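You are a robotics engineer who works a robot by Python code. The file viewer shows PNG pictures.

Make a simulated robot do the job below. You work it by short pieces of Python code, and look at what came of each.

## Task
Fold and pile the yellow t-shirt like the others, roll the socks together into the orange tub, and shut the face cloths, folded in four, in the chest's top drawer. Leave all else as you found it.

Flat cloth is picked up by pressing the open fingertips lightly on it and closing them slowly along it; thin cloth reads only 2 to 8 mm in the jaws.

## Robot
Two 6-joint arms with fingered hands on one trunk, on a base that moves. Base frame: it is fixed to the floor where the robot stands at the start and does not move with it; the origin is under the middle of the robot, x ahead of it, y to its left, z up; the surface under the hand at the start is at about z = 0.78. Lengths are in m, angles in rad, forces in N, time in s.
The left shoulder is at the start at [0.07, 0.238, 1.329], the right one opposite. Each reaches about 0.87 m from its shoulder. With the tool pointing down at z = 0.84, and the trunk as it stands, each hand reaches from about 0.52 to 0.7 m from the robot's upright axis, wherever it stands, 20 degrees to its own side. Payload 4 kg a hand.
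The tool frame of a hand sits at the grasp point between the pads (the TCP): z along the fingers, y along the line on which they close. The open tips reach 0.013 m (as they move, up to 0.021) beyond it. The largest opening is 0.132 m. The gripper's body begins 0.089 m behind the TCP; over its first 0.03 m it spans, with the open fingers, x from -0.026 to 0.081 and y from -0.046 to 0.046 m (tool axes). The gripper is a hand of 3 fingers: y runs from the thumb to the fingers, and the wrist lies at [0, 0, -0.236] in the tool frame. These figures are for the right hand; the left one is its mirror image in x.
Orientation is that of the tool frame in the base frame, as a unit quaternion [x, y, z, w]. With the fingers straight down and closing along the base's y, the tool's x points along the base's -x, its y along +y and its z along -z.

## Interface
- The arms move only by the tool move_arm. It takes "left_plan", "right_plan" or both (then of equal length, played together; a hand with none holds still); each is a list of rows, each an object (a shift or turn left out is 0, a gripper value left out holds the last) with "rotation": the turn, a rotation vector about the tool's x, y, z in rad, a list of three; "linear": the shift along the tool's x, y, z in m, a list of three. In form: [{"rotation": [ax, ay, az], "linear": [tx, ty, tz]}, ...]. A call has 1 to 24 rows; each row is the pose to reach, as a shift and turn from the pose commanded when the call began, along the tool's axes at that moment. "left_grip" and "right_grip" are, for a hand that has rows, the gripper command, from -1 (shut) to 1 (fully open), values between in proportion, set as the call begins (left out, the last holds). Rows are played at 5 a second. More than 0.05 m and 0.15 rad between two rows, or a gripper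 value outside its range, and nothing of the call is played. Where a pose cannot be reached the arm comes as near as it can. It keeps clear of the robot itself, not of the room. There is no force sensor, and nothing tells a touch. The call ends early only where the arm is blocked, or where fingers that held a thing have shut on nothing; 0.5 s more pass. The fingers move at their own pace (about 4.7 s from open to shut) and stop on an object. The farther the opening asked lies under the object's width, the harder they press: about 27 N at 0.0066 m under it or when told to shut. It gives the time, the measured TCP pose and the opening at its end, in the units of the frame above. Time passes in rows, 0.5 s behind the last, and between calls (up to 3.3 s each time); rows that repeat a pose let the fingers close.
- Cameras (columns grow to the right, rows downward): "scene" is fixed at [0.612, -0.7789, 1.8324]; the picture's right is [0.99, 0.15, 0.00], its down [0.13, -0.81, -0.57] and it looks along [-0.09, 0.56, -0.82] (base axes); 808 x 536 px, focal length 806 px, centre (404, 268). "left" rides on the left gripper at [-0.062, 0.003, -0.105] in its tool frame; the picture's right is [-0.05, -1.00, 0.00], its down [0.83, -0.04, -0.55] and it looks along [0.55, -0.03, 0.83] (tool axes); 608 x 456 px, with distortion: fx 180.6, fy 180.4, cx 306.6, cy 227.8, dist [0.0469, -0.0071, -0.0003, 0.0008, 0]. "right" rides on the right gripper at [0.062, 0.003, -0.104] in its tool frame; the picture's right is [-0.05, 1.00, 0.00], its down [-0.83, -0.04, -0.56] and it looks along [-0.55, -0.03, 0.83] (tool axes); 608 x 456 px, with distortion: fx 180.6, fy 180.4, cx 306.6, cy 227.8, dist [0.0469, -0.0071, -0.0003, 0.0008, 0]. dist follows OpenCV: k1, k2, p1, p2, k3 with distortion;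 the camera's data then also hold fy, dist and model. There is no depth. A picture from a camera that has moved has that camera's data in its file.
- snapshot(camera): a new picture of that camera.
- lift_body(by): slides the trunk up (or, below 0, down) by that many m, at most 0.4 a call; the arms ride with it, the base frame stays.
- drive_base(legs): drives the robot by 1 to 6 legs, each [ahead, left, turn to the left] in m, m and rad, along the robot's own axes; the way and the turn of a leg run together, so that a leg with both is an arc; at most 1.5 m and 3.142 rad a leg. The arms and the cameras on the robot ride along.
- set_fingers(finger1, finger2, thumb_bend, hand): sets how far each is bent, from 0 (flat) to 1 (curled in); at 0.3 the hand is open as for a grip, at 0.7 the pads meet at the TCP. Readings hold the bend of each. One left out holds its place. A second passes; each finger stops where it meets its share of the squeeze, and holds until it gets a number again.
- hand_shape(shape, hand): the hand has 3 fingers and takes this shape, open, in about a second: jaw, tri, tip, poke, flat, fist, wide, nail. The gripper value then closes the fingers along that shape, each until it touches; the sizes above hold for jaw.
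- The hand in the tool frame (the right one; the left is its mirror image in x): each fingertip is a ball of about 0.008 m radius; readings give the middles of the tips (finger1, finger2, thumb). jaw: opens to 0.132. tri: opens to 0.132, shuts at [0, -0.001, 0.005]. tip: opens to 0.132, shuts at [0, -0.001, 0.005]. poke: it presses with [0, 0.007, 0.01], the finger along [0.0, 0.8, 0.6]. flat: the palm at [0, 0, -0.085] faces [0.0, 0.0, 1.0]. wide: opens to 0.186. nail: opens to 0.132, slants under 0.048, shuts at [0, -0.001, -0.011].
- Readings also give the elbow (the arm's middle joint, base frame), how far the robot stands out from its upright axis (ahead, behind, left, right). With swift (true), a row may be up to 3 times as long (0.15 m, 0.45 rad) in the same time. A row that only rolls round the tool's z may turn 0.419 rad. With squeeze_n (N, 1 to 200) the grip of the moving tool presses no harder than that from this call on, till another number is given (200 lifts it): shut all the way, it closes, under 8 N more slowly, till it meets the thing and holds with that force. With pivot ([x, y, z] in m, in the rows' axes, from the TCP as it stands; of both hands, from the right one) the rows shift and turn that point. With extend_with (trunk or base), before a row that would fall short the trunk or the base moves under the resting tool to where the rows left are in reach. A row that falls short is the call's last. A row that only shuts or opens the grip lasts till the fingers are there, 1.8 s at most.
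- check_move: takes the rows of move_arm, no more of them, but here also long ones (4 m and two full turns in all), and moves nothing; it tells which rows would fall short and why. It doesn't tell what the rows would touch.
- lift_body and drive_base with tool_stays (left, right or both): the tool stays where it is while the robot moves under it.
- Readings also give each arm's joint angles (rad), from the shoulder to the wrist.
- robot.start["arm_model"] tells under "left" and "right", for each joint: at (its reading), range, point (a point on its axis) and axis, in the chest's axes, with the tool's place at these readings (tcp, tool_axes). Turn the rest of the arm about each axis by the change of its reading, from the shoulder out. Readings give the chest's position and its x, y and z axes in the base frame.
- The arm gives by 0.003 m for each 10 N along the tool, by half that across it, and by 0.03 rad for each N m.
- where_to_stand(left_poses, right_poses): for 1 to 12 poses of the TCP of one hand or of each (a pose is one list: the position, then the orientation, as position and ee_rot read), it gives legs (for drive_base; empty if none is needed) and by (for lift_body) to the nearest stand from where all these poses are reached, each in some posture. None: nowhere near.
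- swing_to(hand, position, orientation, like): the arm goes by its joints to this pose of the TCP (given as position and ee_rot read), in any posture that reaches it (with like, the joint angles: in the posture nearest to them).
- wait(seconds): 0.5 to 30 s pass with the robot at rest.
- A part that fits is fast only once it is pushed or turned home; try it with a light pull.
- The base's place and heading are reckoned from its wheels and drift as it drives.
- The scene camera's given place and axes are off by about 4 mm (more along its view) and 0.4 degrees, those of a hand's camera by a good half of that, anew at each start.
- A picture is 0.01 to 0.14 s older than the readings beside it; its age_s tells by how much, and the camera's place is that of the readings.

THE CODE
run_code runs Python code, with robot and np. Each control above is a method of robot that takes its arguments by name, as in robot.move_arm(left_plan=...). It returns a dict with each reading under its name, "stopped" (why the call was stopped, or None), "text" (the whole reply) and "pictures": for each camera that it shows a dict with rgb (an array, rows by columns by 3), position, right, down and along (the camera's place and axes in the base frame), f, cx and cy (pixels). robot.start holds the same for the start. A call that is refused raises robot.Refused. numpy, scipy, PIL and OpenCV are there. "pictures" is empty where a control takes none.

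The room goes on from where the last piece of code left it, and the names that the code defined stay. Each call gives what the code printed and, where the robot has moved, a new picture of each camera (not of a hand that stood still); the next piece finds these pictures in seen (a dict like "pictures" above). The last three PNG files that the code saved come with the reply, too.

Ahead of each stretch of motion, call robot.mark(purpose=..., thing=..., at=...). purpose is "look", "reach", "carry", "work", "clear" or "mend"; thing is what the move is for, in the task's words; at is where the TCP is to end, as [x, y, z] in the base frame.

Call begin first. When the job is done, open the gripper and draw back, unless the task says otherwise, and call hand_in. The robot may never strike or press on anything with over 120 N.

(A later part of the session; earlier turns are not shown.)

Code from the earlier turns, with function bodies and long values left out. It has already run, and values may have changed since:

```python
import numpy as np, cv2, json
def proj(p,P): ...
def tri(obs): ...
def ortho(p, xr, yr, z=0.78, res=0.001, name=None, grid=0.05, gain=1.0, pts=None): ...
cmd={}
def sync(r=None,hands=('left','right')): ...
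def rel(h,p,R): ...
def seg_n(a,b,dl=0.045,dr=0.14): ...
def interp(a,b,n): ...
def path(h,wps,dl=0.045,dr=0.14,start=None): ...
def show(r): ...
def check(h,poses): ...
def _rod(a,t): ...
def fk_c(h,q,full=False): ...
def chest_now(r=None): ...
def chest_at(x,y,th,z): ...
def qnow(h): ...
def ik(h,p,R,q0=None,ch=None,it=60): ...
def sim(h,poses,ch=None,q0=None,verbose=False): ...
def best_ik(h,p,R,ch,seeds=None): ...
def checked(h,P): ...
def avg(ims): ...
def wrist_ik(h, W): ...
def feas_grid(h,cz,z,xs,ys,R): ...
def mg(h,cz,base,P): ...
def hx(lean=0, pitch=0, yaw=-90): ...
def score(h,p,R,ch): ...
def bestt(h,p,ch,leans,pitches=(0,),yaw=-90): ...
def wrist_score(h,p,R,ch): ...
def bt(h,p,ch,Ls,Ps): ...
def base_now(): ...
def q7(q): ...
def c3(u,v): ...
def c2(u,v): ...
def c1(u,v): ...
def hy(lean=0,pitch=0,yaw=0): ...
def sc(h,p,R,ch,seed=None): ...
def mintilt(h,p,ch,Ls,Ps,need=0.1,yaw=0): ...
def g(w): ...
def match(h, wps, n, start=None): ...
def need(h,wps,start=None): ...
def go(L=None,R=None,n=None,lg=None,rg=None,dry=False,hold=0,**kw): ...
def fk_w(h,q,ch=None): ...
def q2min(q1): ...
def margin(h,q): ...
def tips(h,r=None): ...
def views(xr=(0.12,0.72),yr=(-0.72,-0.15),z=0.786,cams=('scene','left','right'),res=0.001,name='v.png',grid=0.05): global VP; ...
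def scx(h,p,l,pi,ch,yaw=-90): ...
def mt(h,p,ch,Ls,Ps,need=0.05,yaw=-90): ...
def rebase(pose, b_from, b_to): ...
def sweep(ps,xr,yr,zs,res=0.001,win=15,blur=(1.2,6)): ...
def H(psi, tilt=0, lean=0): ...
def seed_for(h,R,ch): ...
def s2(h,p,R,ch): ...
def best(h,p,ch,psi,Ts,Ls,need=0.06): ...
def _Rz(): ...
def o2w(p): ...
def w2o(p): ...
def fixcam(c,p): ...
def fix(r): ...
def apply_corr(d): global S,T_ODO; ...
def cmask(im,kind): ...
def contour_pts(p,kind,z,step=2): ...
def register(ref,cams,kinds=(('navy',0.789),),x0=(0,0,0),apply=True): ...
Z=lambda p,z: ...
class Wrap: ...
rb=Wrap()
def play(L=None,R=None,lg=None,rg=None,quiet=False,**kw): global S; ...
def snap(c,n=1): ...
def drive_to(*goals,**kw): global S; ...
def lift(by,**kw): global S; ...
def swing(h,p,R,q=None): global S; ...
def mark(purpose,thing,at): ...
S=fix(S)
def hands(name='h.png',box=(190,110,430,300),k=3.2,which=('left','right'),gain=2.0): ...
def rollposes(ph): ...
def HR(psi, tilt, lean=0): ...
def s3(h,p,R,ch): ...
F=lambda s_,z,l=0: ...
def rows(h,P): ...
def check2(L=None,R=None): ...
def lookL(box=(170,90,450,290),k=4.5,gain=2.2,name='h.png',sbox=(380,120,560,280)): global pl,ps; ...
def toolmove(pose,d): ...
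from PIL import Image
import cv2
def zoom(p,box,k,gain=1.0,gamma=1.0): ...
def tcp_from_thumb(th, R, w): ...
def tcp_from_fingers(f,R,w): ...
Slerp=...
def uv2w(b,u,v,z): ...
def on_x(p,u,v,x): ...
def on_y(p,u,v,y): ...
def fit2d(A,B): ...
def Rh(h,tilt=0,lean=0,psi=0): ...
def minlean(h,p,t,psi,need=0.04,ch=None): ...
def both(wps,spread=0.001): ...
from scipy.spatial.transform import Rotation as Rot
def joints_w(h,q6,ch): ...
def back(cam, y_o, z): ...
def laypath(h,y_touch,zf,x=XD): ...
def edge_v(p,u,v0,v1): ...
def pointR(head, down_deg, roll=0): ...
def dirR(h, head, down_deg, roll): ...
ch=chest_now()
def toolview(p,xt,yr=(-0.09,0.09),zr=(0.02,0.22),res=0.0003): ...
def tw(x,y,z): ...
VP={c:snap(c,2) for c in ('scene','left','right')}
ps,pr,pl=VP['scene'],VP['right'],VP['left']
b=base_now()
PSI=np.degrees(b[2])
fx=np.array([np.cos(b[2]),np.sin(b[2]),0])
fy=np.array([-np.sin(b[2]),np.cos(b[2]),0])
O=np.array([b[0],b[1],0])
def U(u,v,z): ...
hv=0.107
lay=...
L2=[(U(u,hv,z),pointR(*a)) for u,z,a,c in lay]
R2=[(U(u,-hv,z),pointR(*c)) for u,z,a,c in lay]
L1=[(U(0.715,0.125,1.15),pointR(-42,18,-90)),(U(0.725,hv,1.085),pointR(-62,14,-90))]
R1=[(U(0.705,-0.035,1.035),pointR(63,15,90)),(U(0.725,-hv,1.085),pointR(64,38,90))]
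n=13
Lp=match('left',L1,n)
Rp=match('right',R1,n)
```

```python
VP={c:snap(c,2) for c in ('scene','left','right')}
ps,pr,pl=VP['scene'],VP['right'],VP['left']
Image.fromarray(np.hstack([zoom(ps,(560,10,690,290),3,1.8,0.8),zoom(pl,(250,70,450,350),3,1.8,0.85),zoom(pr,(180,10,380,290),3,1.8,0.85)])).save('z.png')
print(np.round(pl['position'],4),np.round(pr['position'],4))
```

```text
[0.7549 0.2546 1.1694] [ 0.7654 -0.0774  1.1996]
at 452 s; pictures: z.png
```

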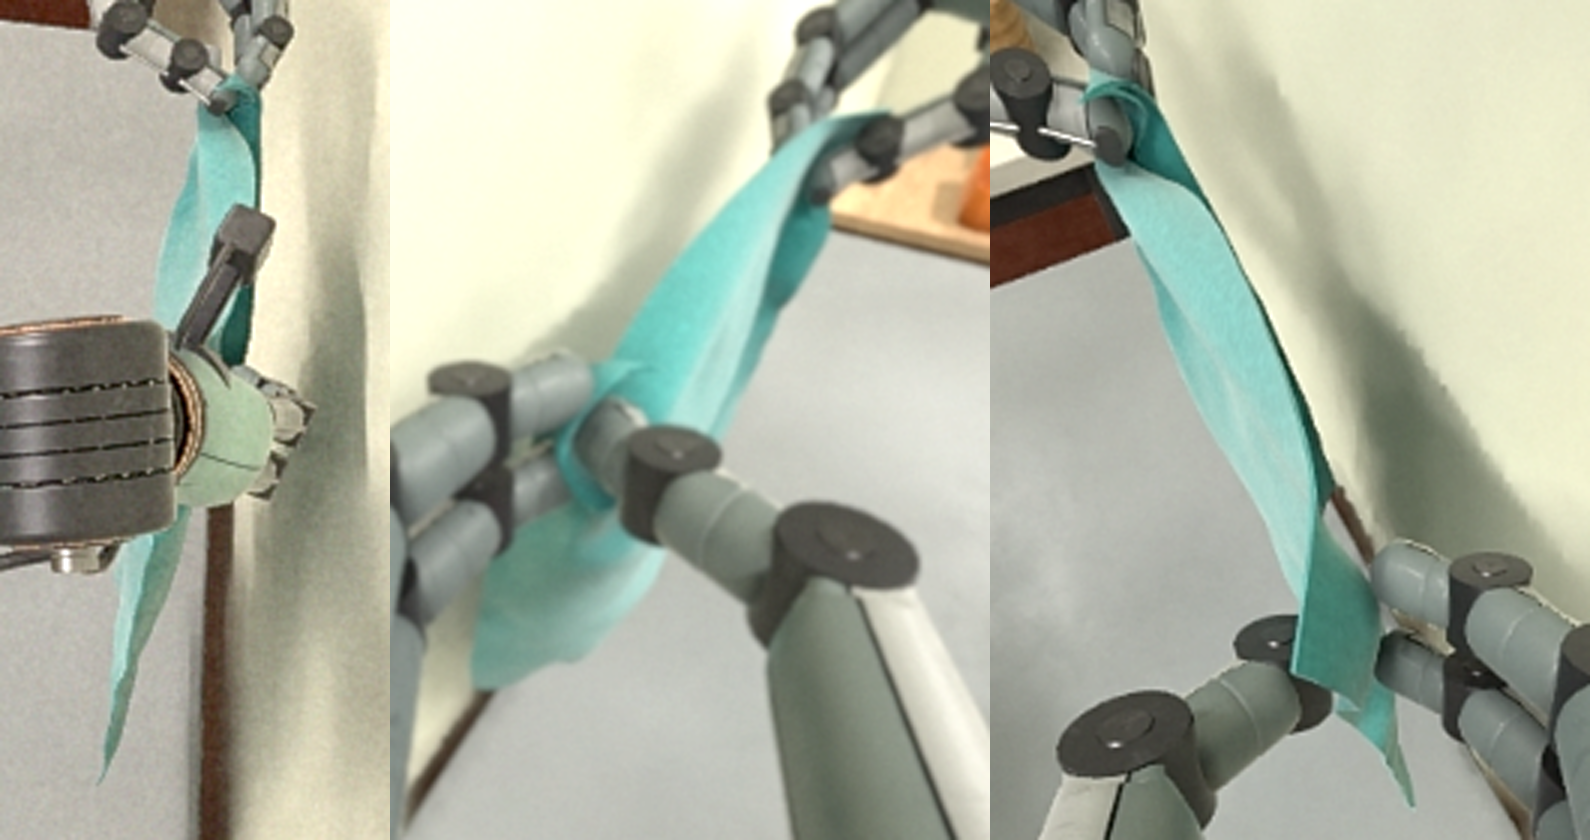

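```python
X,e=tri([(ps,593.6,270.3),(pr,320.6,278.3)]); print(np.round(X,3),e,np.linalg.norm(X-np.array(S['right_position'])))
hv=0.1075
lay=[(0.718,1.035,(-62,15,-88),(62,39,88)),(0.675,1.005,(-66,17,-84),(60,40,80)),(0.62,0.97,(-70,19,-76),(56,40,66)),(0.55,0.915,(-75,21,-64),(50,38,48)),(0.50,0.86,(-78,23,-52),(45,36,32)),(0.468,0.822,(-80,25,-45),(42,35,22))]
L2=[(U(u,hv,z),pointR(*a)) for u,z,a,c in lay]; R2=[(U(u,-hv,z),pointR(*c)) for u,z,a,c in lay]
for (pl_,Rl),(pr_,Rr_) in zip(L2,R2): print(np.round(pl_,3),s3('left',pl_,Rl,ch),s3('right',pr_,Rr_,ch))
def dense(h,W,ks):
    a=cmd[h]; out=[]
    for w,k in zip(W,ks):
        for i in range(1,k+1):
            f=i/k; out.append((a[0]+(w[0]-a[0])*f,a[1]*Rot.from_rotvec((a[1].inv()*w[1]).as_rotvec()*f)))
        a=w
    return out
ks=[3,2,3,4,3,3]
Lp,Rp=dense('left',L2,ks),dense('right',R2,ks)
print(sim('left',Lp),sim('right',Rp))
# lowest finger points at the last pose (tool y -0.056 at z -0.055: thumb knuckle)
for h,P_ in (('left',Lp),('right',Rp)):
    p,R=P_[-1]; print(h,[round(float((p+R.apply(v))[2]),3) for v in ([0,-0.05,-0.055],[0.012,0.05,-0.055],[-0.012,0.05,-0.055],[0,-0.046,-0.1],[0,0,-0.236])])
if check2(Lp,Rp):
    mark('work','teal face cloth',Lp[-1][0])
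    play(Lp,Rp)
    views(xr=(0.45,0.86),yr=(-0.14,0.28),z=0.787,res=0.0008)
```

```text
[ 0.784 -0.069  0.853] [0.0015946300201724096, 0.0015946300201724521] 0.2346693783786803
[0.784 0.178 1.035] 0.39 0.38
[0.741 0.18  1.005] 0.38 0.33
[0.686 0.182 0.97 ] 0.35 0.25
[0.616 0.185 0.915] 0.35 0.23
[0.567 0.187 0.86 ] 0.36 0.22
[0.535 0.188 0.822] 0.35 0.2
{'err': 0.0, 'margin': 0.33, 'jump': np.float64(0.11), 'q': array([ 0.05,  0.18,  1.34,  1.35, -1.34, -0.88])} {'err': 0.0, 'margin': 0.2, 'jump': np.float64(0.14), 'q': array([-0.27,  0.02,  1.79,  0.83, -0.9 , -0.69])}
left [0.813, 0.87, 0.885, 0.835, 0.922]
right [0.816, 0.895, 0.888, 0.844, 0.957]
t 456.2 stopped None base [ 0.0624  0.1005 -0.0415] chest z 1.3193
  left [0.5331 0.1862 0.8226] err [-0.0015 -0.0023  0.0006] ang 0.008 w 0.0 q [0.056, 0.182, 0.0, 1.333, 1.351, -1.349, -0.876]
  right [ 0.5246 -0.0259  0.8227] err [-0.001   0.0004  0.0007] ang 0.009 w 0.0 q [-0.267, 0.023, 0.0, 1.796, 0.826, -0.916, -0.684]
  wall 12.6
at 456 s; pictures: scene, right, left, v.png
```

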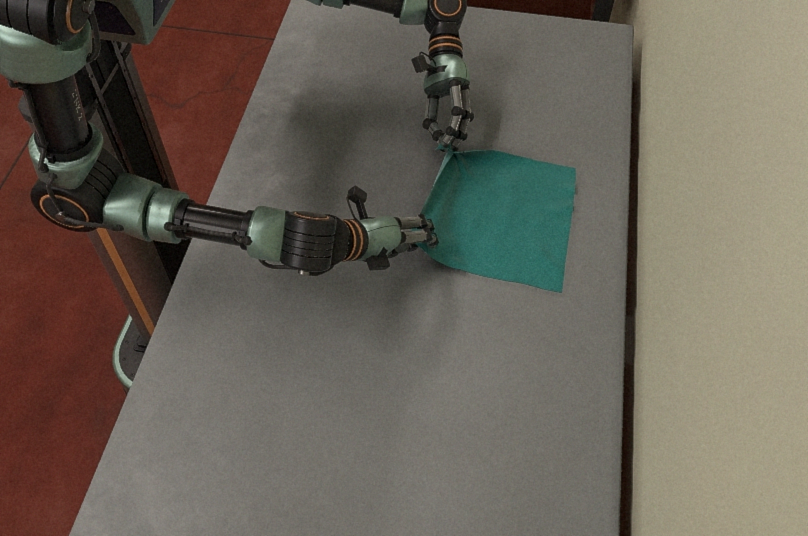

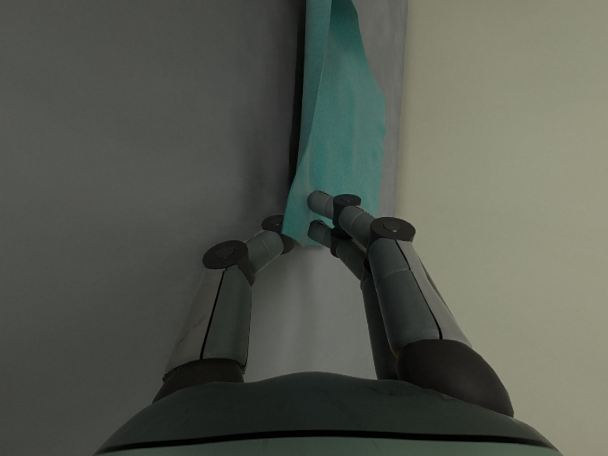

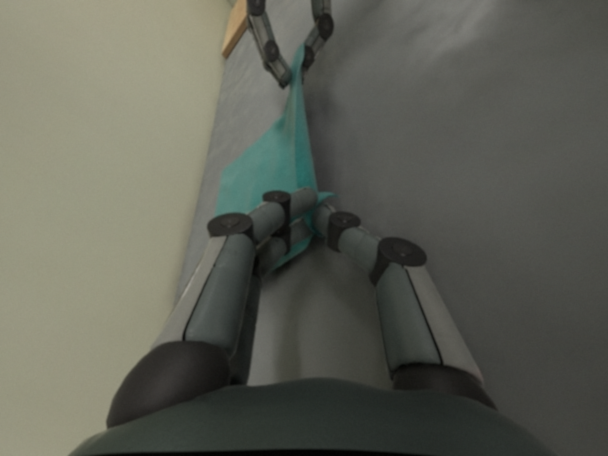

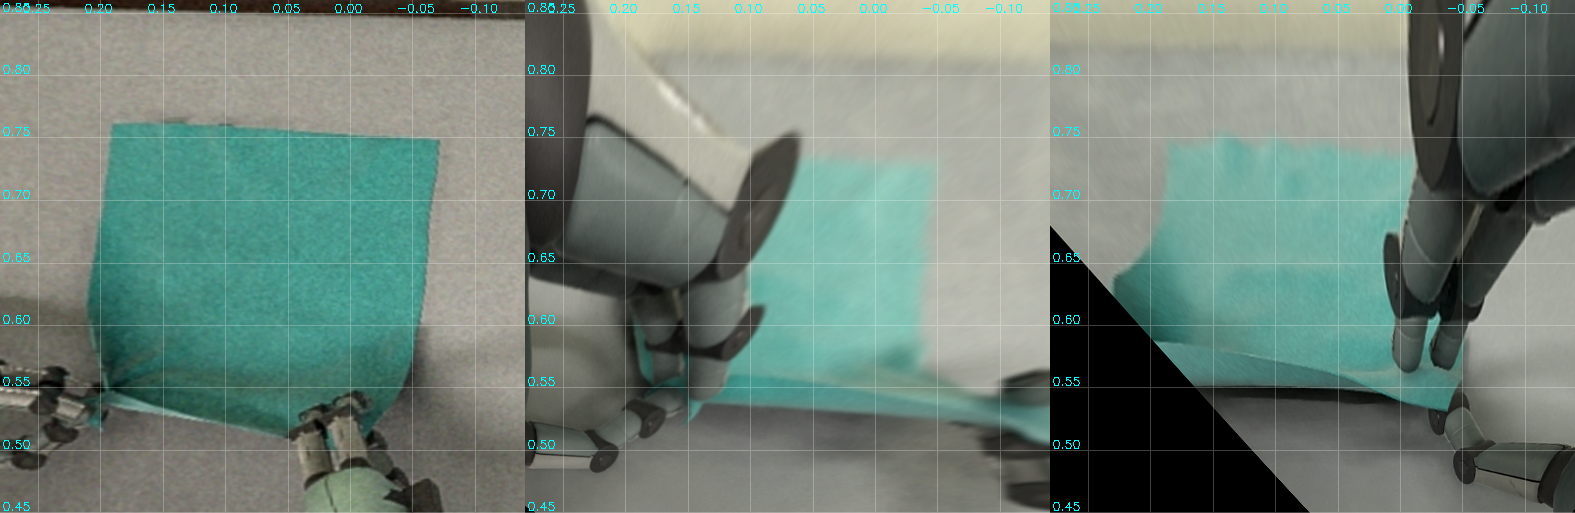

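```python
for cz in (1.319,1.30,1.28):
    c_=chest_at(b[0],b[1],b[2],cz)
    for u in (0.565,0.58,0.60):
        print(cz,u,[minlean(h,U(u,s*0.104-0.008,0.795),0,PSI,ch=c_) for h,s in (('left',1),('right',-1))],[minlean(h,U(u,s*0.104-0.008,0.87),0,PSI,ch=c_) for h,s in (('left',1),('right',-1))])
pL,RL_=cmd['left']; pR,RR_=cmd['right']
Lp=[(pL+d,RL_) for d in ([0,0,-0.002],[0,0,-0.002],-0.002*fx+0.002*fy+[0,0,-0.002],-0.008*fx+0.012*fy+[0,0,-0.002],-0.014*fx+0.026*fy+[0,0,-0.001],-0.02*fx+0.042*fy+[0,0,0.001],-0.022*fx+0.055*fy+[0,0,0.006])]
Rp=[(pR+d,RR_) for d in ([0,0,-0.002],[0,0,-0.002],-0.002*fx-0.002*fy+[0,0,-0.002],-0.011*fx-0.010*fy+[0,0,-0.002],-0.022*fx-0.021*fy+[0,0,-0.001],-0.034*fx-0.034*fy+[0,0,0.001],-0.042*fx-0.044*fy+[0,0,0.006])]
if check2(Lp,Rp):
    mark('clear','teal face cloth',Lp[-1][0])
    try:
        play(Lp,Rp,lg=g(0.028),rg=g(0.028))
    except RuntimeError as e: print(e)
    views(xr=(0.42,0.80),yr=(-0.14,0.28),z=0.786,res=0.0008)
```

```text
1.319 0.565 [16, 10] [20, 13]
1.319 0.58 [10, 6] [13, 10]
1.319 0.6 [4, 0] [10, 4]
1.3 0.565 [16, 13] [20, 13]
1.3 0.58 [13, 8] [16, 10]
1.3 0.6 [6, 2] [10, 6]
1.28 0.565 [16, 13] [20, 13]
1.28 0.58 [13, 8] [16, 10]
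1.28 0.6 [8, 2] [10, 6]
t 458.2 stopped None base [ 0.0624  0.1005 -0.0415] chest z 1.3193
  left [0.5142 0.2438 0.8285] err [-0.0007 -0.0006  0.0005] ang 0.002 w 0.0292 q [-0.009, 0.33, 0.0, 1.381, 1.497, -1.358, -0.899]
  right [ 0.4808 -0.069   0.8294] err [-0.001  -0.0005  0.0014] ang 0.006 w 0.0281 q [-0.405, 0.209, 0.0, 1.906, 0.983, -0.845, -0.66]
  wall 6.5
at 458 s; pictures: scene, right, left, v.png
```

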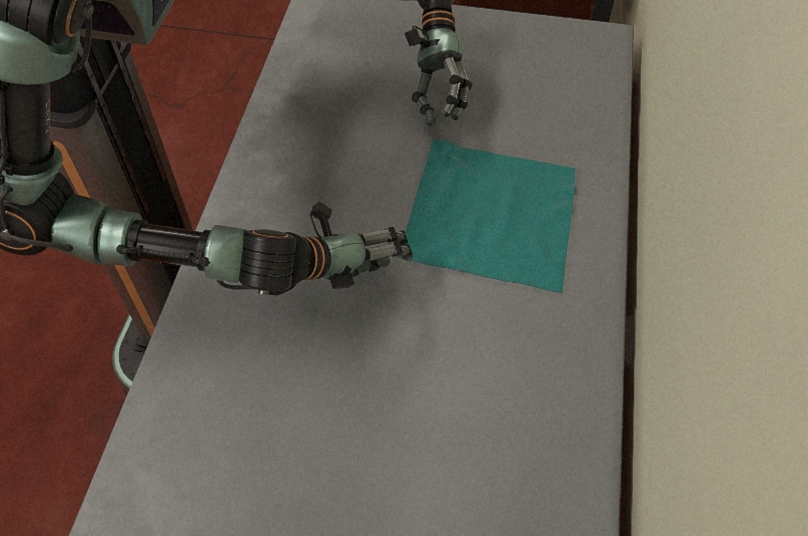

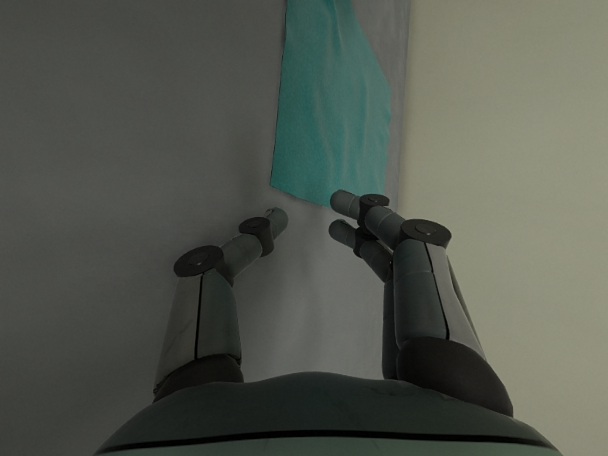

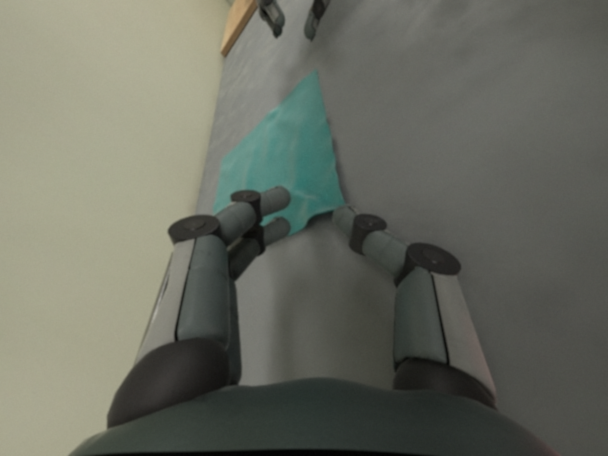

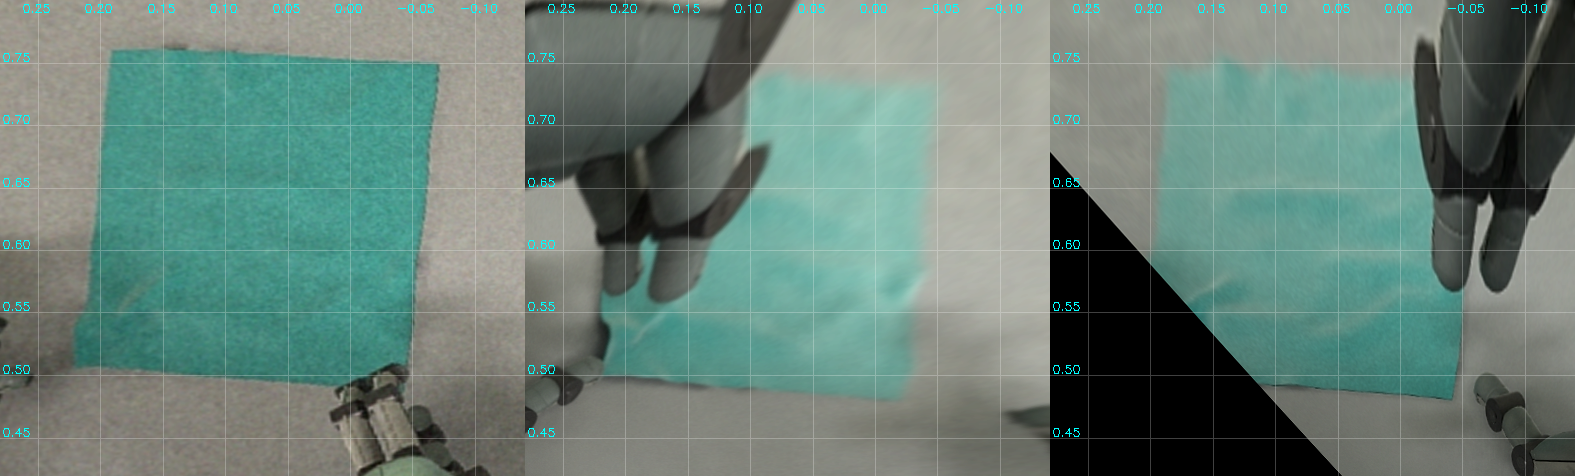

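```python
ps=snap('scene',4)
im=ortho(ps,(0.42,0.80),(-0.14,0.28),z=0.786,res=0.0005,grid=0)
mk=cmask(im,'teal').astype(np.uint8); cs,_=cv2.findContours(mk,cv2.RETR_EXTERNAL,cv2.CHAIN_APPROX_NONE); c_=max(cs,key=cv2.contourArea)[:,0,:]
Wc=np.stack([0.80-c_[:,1]*0.0005,0.28-c_[:,0]*0.0005],1)
def fitline(sel,axis):
    P_=Wc[sel]; return np.polyfit(P_[:,axis],P_[:,1-axis],1)
far=fitline((Wc[:,0]>0.73)&(Wc[:,1]>-0.05)&(Wc[:,1]<0.17),1); near=fitline((Wc[:,0]<0.52)&(Wc[:,1]>0.03)&(Wc[:,1]<0.2),1)
lf=fitline((Wc[:,1]>0.17)&(Wc[:,0]>0.56)&(Wc[:,0]<0.74),0); rt=fitline((Wc[:,1]<-0.03)&(Wc[:,0]>0.53)&(Wc[:,0]<0.73),0)
print(np.degrees([far[0],near[0],-lf[0],-rt[0]]))
yl=np.polyval(lf,0.632)-0.027; yr=np.polyval(rt,0.62)+0.027
PL=np.array([(np.polyval(far,yl-0.012)+np.polyval(near,yl+0.012))/2,yl,0]); PR=np.array([(np.polyval(far,yr-0.012)+np.polyval(near,yr+0.012))/2,yr,0])
print(PL,PR,np.polyval(far,0.07)-np.polyval(near,0.07))
dv=PL-PR; PSI=-np.degrees(np.arctan2(dv[0],dv[1])); print('PSI',PSI)
PSI=-4.5; fx=np.array([np.cos(np.radians(PSI)),np.sin(np.radians(PSI)),0]); fy=np.array([-fx[1],fx[0],0])
b=base_now()
for back in (0.036,0.042):
  for cz in (1.319,1.30):
    c_=chest_at(b[0]-back*np.cos(b[2]),b[1]-back*np.sin(b[2]),b[2],cz)
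    wp=[(0,0.86,0,8),(0,0.7952,0,5),(0.02,0.835,5,8),(0.08,0.89,18,9),(0.12,0.911,26,7),(0.10,0.896,26,10),(0.067,0.88,26,16),(0.03,0.845,25,23),(-0.014,0.804,24,27),(-0.04,0.809,13,26),(-0.04,0.835,10,25),(0,0.855,3,12)]
    L_,R_=both(wp)
    print(back,cz,[s3('left',*w,c_) for w in L_]); print('          ',[s3('right',*w,c_) for w in R_])
```

```text
[2.9798 4.7771 5.4113 5.8676]
[0.6336 0.1748 0.    ] [ 0.6199 -0.0289  0.    ] 0.25811784855746467
PSI -3.872548405236587
0.036 1.319 [0.06, 0.07, 0.07, 0.07, 0.07, 0.06, 0.05, 0.06, 0.06, 0.07, 0.07, 0.07]
           [0.07, 0.07, 0.07, 0.08, 0.08, 0.06, 0.05, 0.05, 0.07, 0.07, 0.07, 0.07]
0.036 1.3 [0.06, 0.06, 0.06, 0.07, 0.07, 0.06, 0.04, 0.05, 0.06, 0.07, 0.07, 0.07]
           [0.06, 0.06, 0.07, 0.08, 0.07, 0.06, 0.04, 0.05, 0.07, 0.07, 0.07, 0.07]
0.042 1.319 [0.07, 0.09, 0.08, 0.08, 0.08, 0.07, 0.06, 0.07, 0.06, 0.08, 0.08, 0.08]
           [0.08, 0.09, 0.08, 0.09, 0.09, 0.07, 0.06, 0.06, 0.07, 0.07, 0.08, 0.09]
0.042 1.3 [0.07, 0.07, 0.07, 0.08, 0.08, 0.07, 0.06, 0.06, 0.06, 0.07, 0.08, 0.08]
           [0.07, 0.07, 0.08, 0.09, 0.09, 0.07, 0.05, 0.06, 0.07, 0.07, 0.07, 0.08]
at 458 s; pictures: none, as the robot has not moved
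```

```python
mark('reach','teal face cloth',PL+[0,0,0.85])
r=rb.drive_base(legs=[[-0.04,0.0,0.0]]); S=r; sync(r); show(r)
L_,R_=both([(0,0.84,0,7)])
Lw=[(np.array([0.55,0.225,0.875]),Rot.from_quat((Slerp([0,1],Rot.concatenate([cmd['left'][1],L_[0][1]]))(0.42)).as_quat())),(L_[0][0]+[-0.005,0.005,0.022],Slerp([0,1],Rot.concatenate([cmd['left'][1],L_[0][1]]))(0.88)),L_[0]]
Rw=[(np.array([0.53,-0.075,0.875]),Slerp([0,1],Rot.concatenate([cmd['right'][1],R_[0][1]]))(0.42)),(R_[0][0]+[-0.005,-0.005,0.022],Slerp([0,1],Rot.concatenate([cmd['right'][1],R_[0][1]]))(0.88)),R_[0]]
if go(L=Lw,R=Rw,n=11,dry=True):
    go(L=Lw,R=Rw,n=11,lg=g(0.05),rg=g(0.05))
    views(xr=(0.44,0.80),yr=(-0.12,0.26),z=0.786,res=0.0007)
    print(tips('left'),tips('right'))
```

```text
t 459.7 stopped None base [ 0.0207  0.1016 -0.0405] chest z 1.3193
  left [0.4754 0.2458 0.8287] err [0. 0. 0.] ang 0.000 w 0.0292 q [-0.009, 0.33, 0.0, 1.381, 1.497, -1.358, -0.899]
  right [ 0.4419 -0.0675  0.83  ] err [0. 0. 0.] ang 0.000 w 0.0281 q [-0.407, 0.209, 0.0, 1.906, 0.984, -0.841, -0.663]
rows 11 ok True {'err': 0.0, 'margin': 0.07, 'jump': np.float64(0.19), 'q': array([ 0.71, -0.21,  0.85, -0.03, -1.57,  0.09])} {'err': 0.0, 'margin': 0.03, 'jump': np.float64(0.2), 'q': array([ 0.66, -0.19,  0.94, -0.03, -1.6 ,  0.15])}
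t 462.9 stopped None base [ 0.0208  0.1016 -0.0405] chest z 1.3193
  left [0.6351 0.1752 0.8398] err [ 0.0014 -0.0005 -0.0002] ang 0.005 w 0.05 q [0.688, -0.211, 0.0, 0.902, -0.045, -1.585, 0.093]
  right [ 0.6212 -0.0298  0.8388] err [ 0.0014  0.0001 -0.0012] ang 0.003 w 0.0496 q [0.642, -0.194, 0.0, 0.981, -0.035, -1.609, 0.154]
  wall 3.0
[[0.6664 0.16   0.8358]
 [0.6683 0.1843 0.8333]
 [0.6006 0.1778 0.8357]] [[ 0.6549 -0.0204  0.8351]
 [ 0.6536 -0.0438  0.8323]
 [ 0.5879 -0.0265  0.8353]]
at 463 s; pictures: scene, right, left, v.png
```

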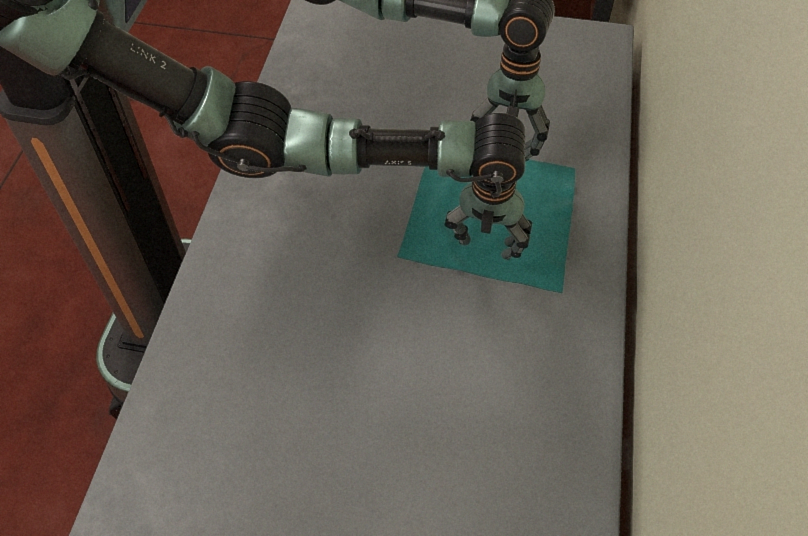

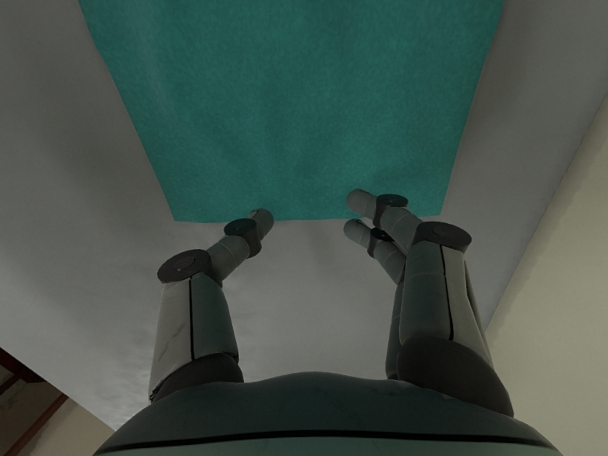

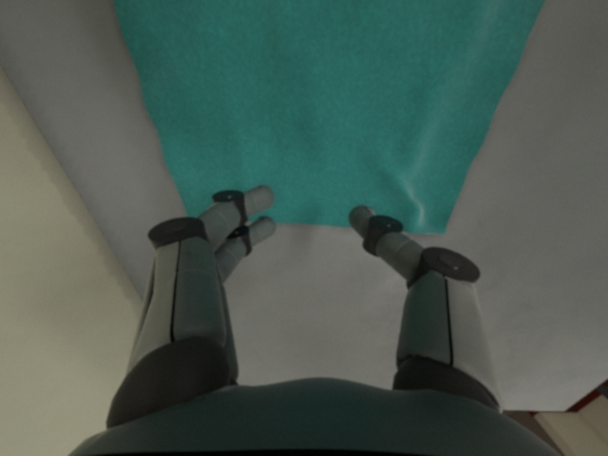

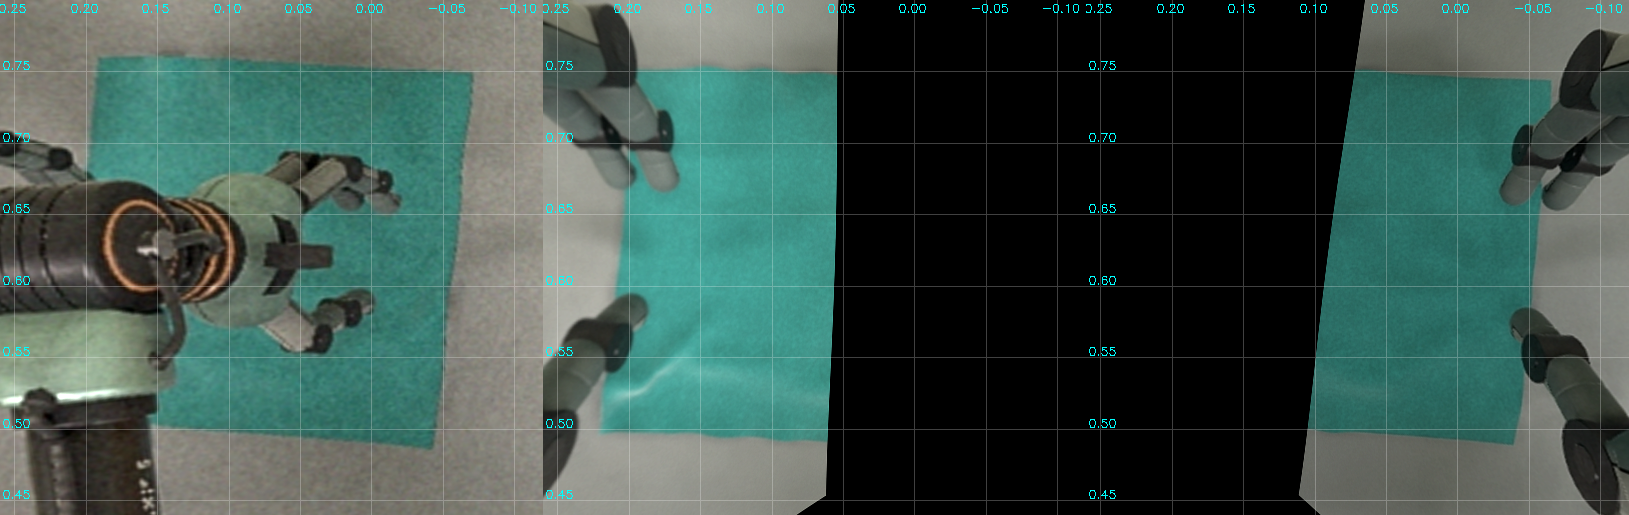

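```python
PL=np.array([0.6275,0.177,0]); PR=np.array([0.6182,-0.0275,0]); PSI=-4.0
fx=np.array([np.cos(np.radians(PSI)),np.sin(np.radians(PSI)),0]); fy=np.array([-fx[1],fx[0],0])
L_,R_=both([(0,0.806,0,5),(0,0.7952,0,5)],spread=0)
mark('reach','teal face cloth',L_[-1][0])
go(L=L_,R=R_,n=4,quiet=True)
play([L_[-1]]*10,[R_[-1]]*10,lg=-1,rg=-1,squeeze_n=15)
hands()
```

```text
t 469.0 stopped None base [ 0.0208  0.1016 -0.0405] chest z 1.3193
  left [0.6279 0.1767 0.7959] err [ 0.0004 -0.0003  0.0007] ang 0.004 w 0.0 q [0.695, -0.209, 0.0, 0.75, -0.075, -1.447, 0.113]
  right [ 0.6198 -0.0277  0.7959] err [ 0.0016 -0.0002  0.0007] ang 0.004 w 0.0 q [0.672, -0.195, 0.0, 0.794, -0.065, -1.457, 0.161]
  wall 16.7
at 469 s; pictures: scene, right, left, h.png
```

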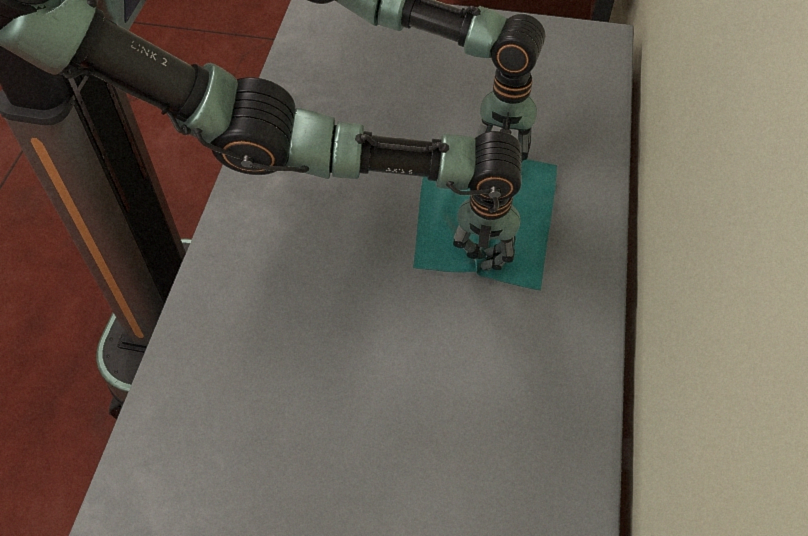

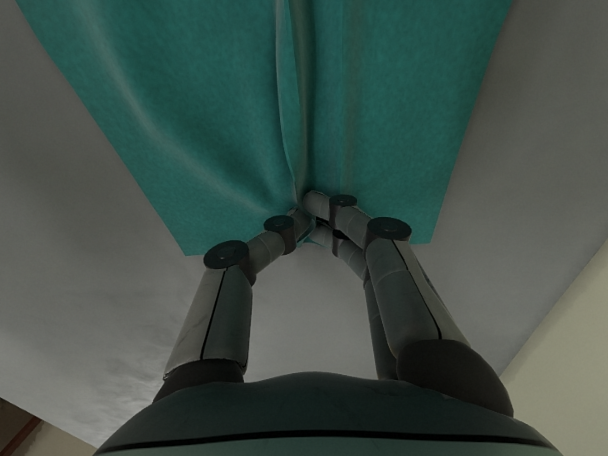

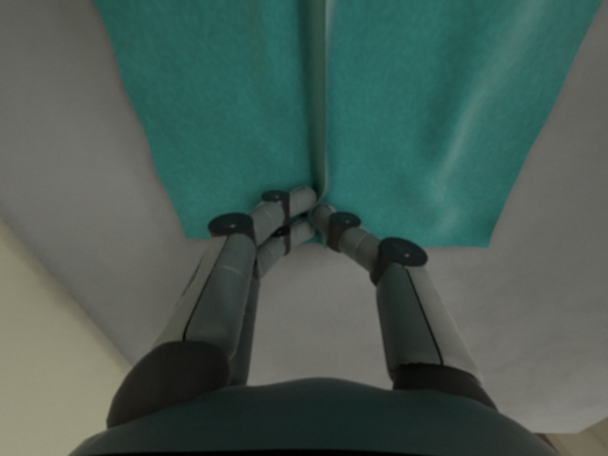

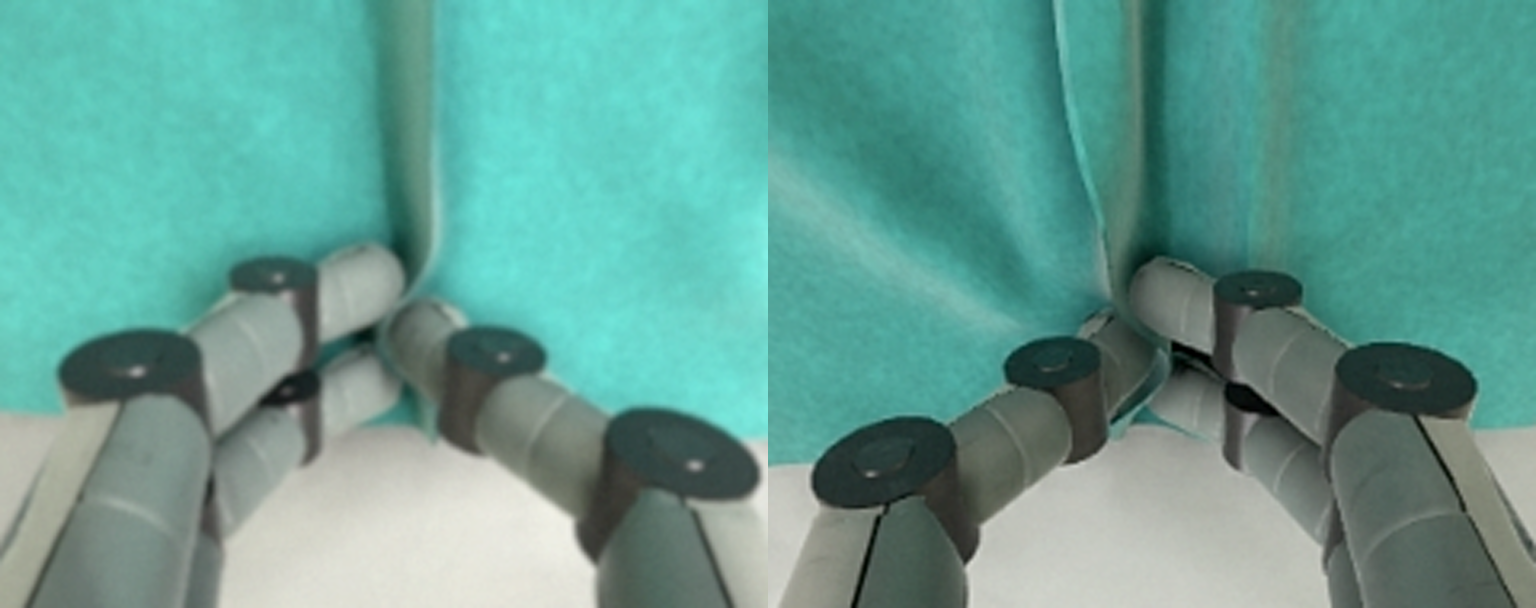

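```python
L_,R_=both([(0.02,0.835,5,8),(0.078,0.887,18,9),(0.12,0.911,26,7)])
mark('work','teal face cloth',L_[-1][0])
go(L=L_,R=R_,n=8)
hands(box=(130,60,480,330),k=2.4)
```

```text
t 471.2 stopped None base [ 0.0208  0.1016 -0.0405] chest z 1.3193
  left [0.7477 0.1693 0.9108] err [ 0.0004 -0.0003 -0.0002] ang 0.007 w 0.0 q [0.726, -0.22, 0.0, 0.983, -0.096, -1.25, 0.11]
  right [ 0.7392 -0.0367  0.9099] err [ 0.0014  0.0002 -0.0011] ang 0.002 w 0.0 q [0.717, -0.204, 0.0, 1.005, -0.106, -1.262, 0.166]
  wall 7.7
at 472 s; pictures: scene, right, left, h.png
```

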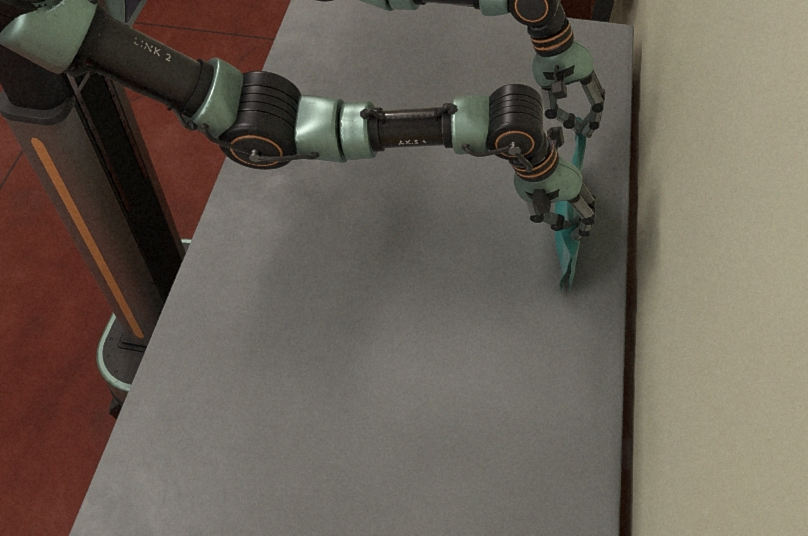

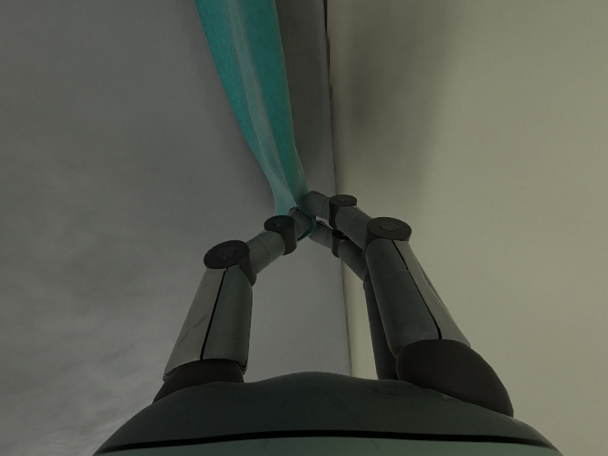

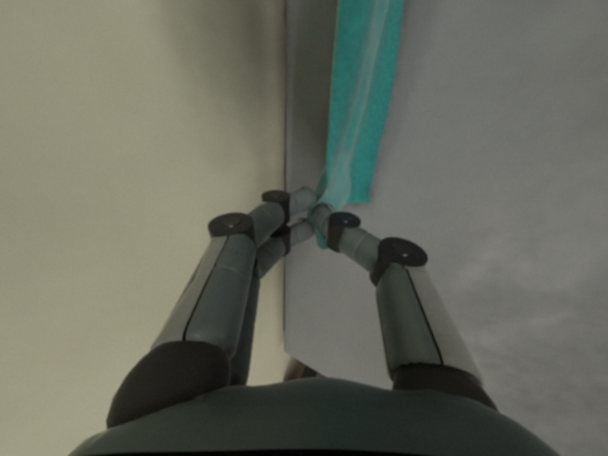

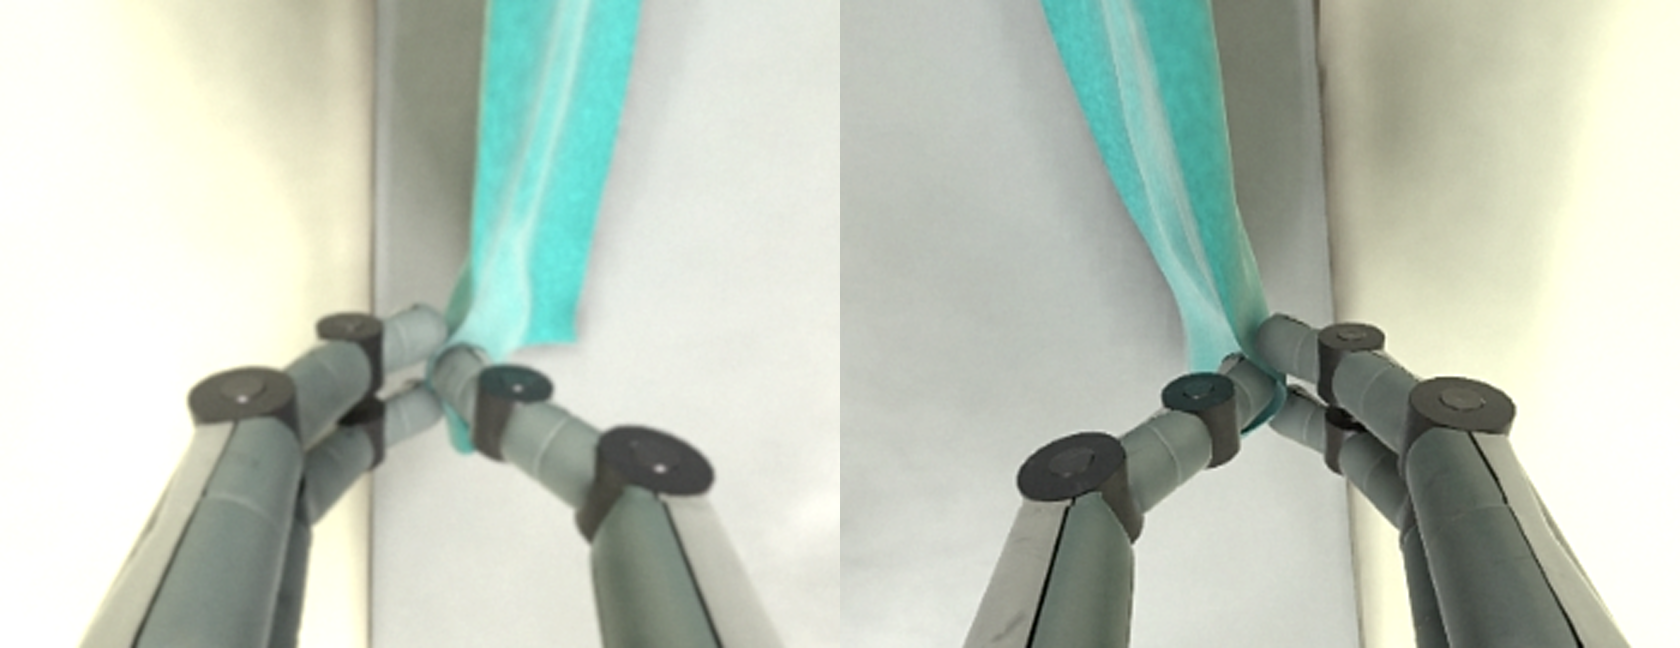

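```python
L_,R_=both([(0.10,0.896,26,10),(0.067,0.879,26,16),(0.028,0.843,25,23),(-0.005,0.809,24,26),(-0.014,0.804,24,27)])
mark('work','teal face cloth',L_[-1][0])
go(L=L_,R=R_,n=12)
views(xr=(0.54,0.82),yr=(-0.12,0.26),z=0.788,res=0.0007)
```

```text
t 475.0 stopped None base [ 0.0208  0.1016 -0.0405] chest z 1.3194
  left [0.6133 0.1788 0.8043] err [-0.0003 -0.0002  0.0003] ang 0.005 w 0.0 q [0.241, -0.093, 0.0, 1.365, 0.374, -1.189, 0.007]
  right [ 0.6048 -0.0275  0.8028] err [ 0.0006  0.     -0.0012] ang 0.005 w 0.0 q [0.216, -0.087, 0.0, 1.389, 0.363, -1.159, 0.063]
  wall 11.0
at 475 s; pictures: scene, right, left, v.png
```

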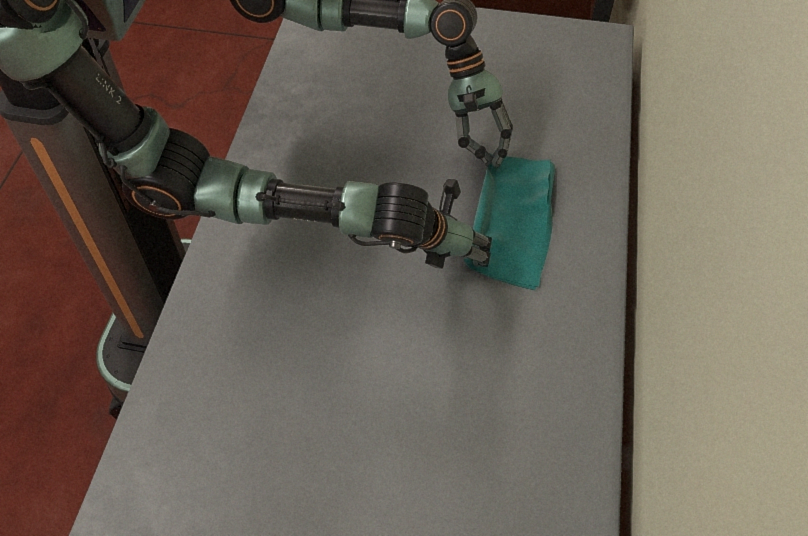

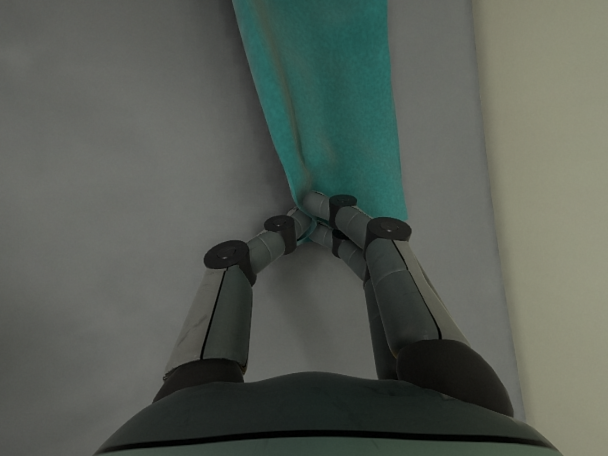

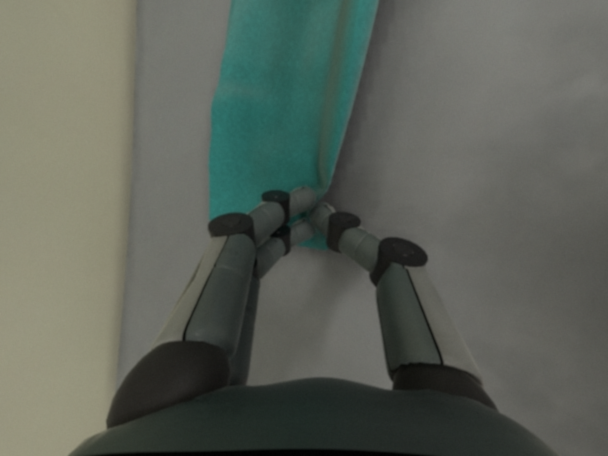

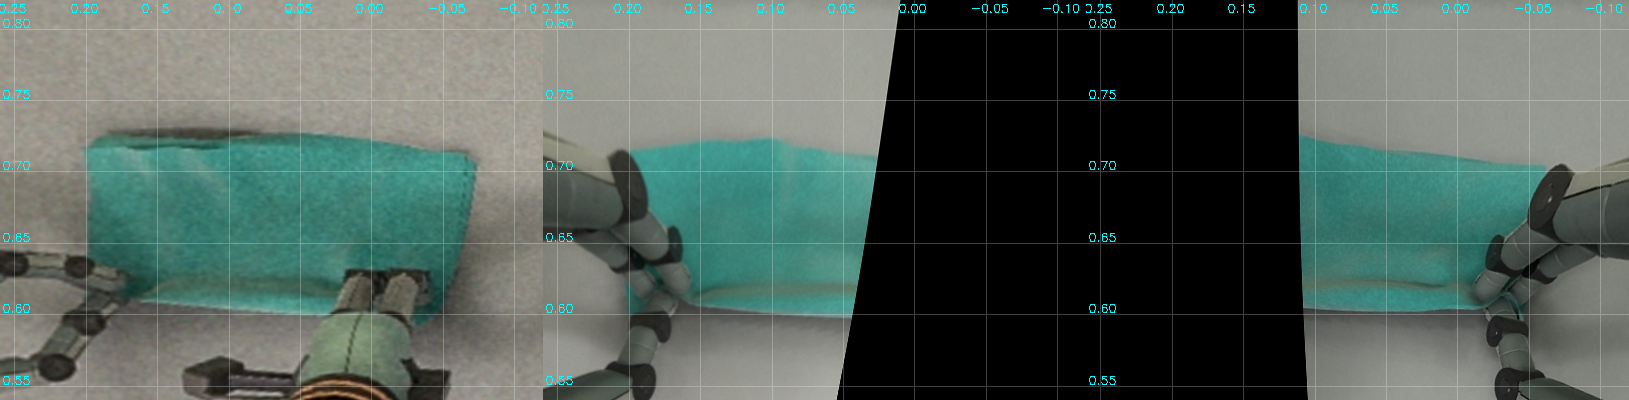

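```python
ps=snap('scene',6)
Image.fromarray(zoom(ps,(450,145,580,300),7,1.9,0.85)).save('z.png')
hands(box=(170,0,440,270),k=3.2)
```

```text
at 475 s; pictures: z.png, h.png
```

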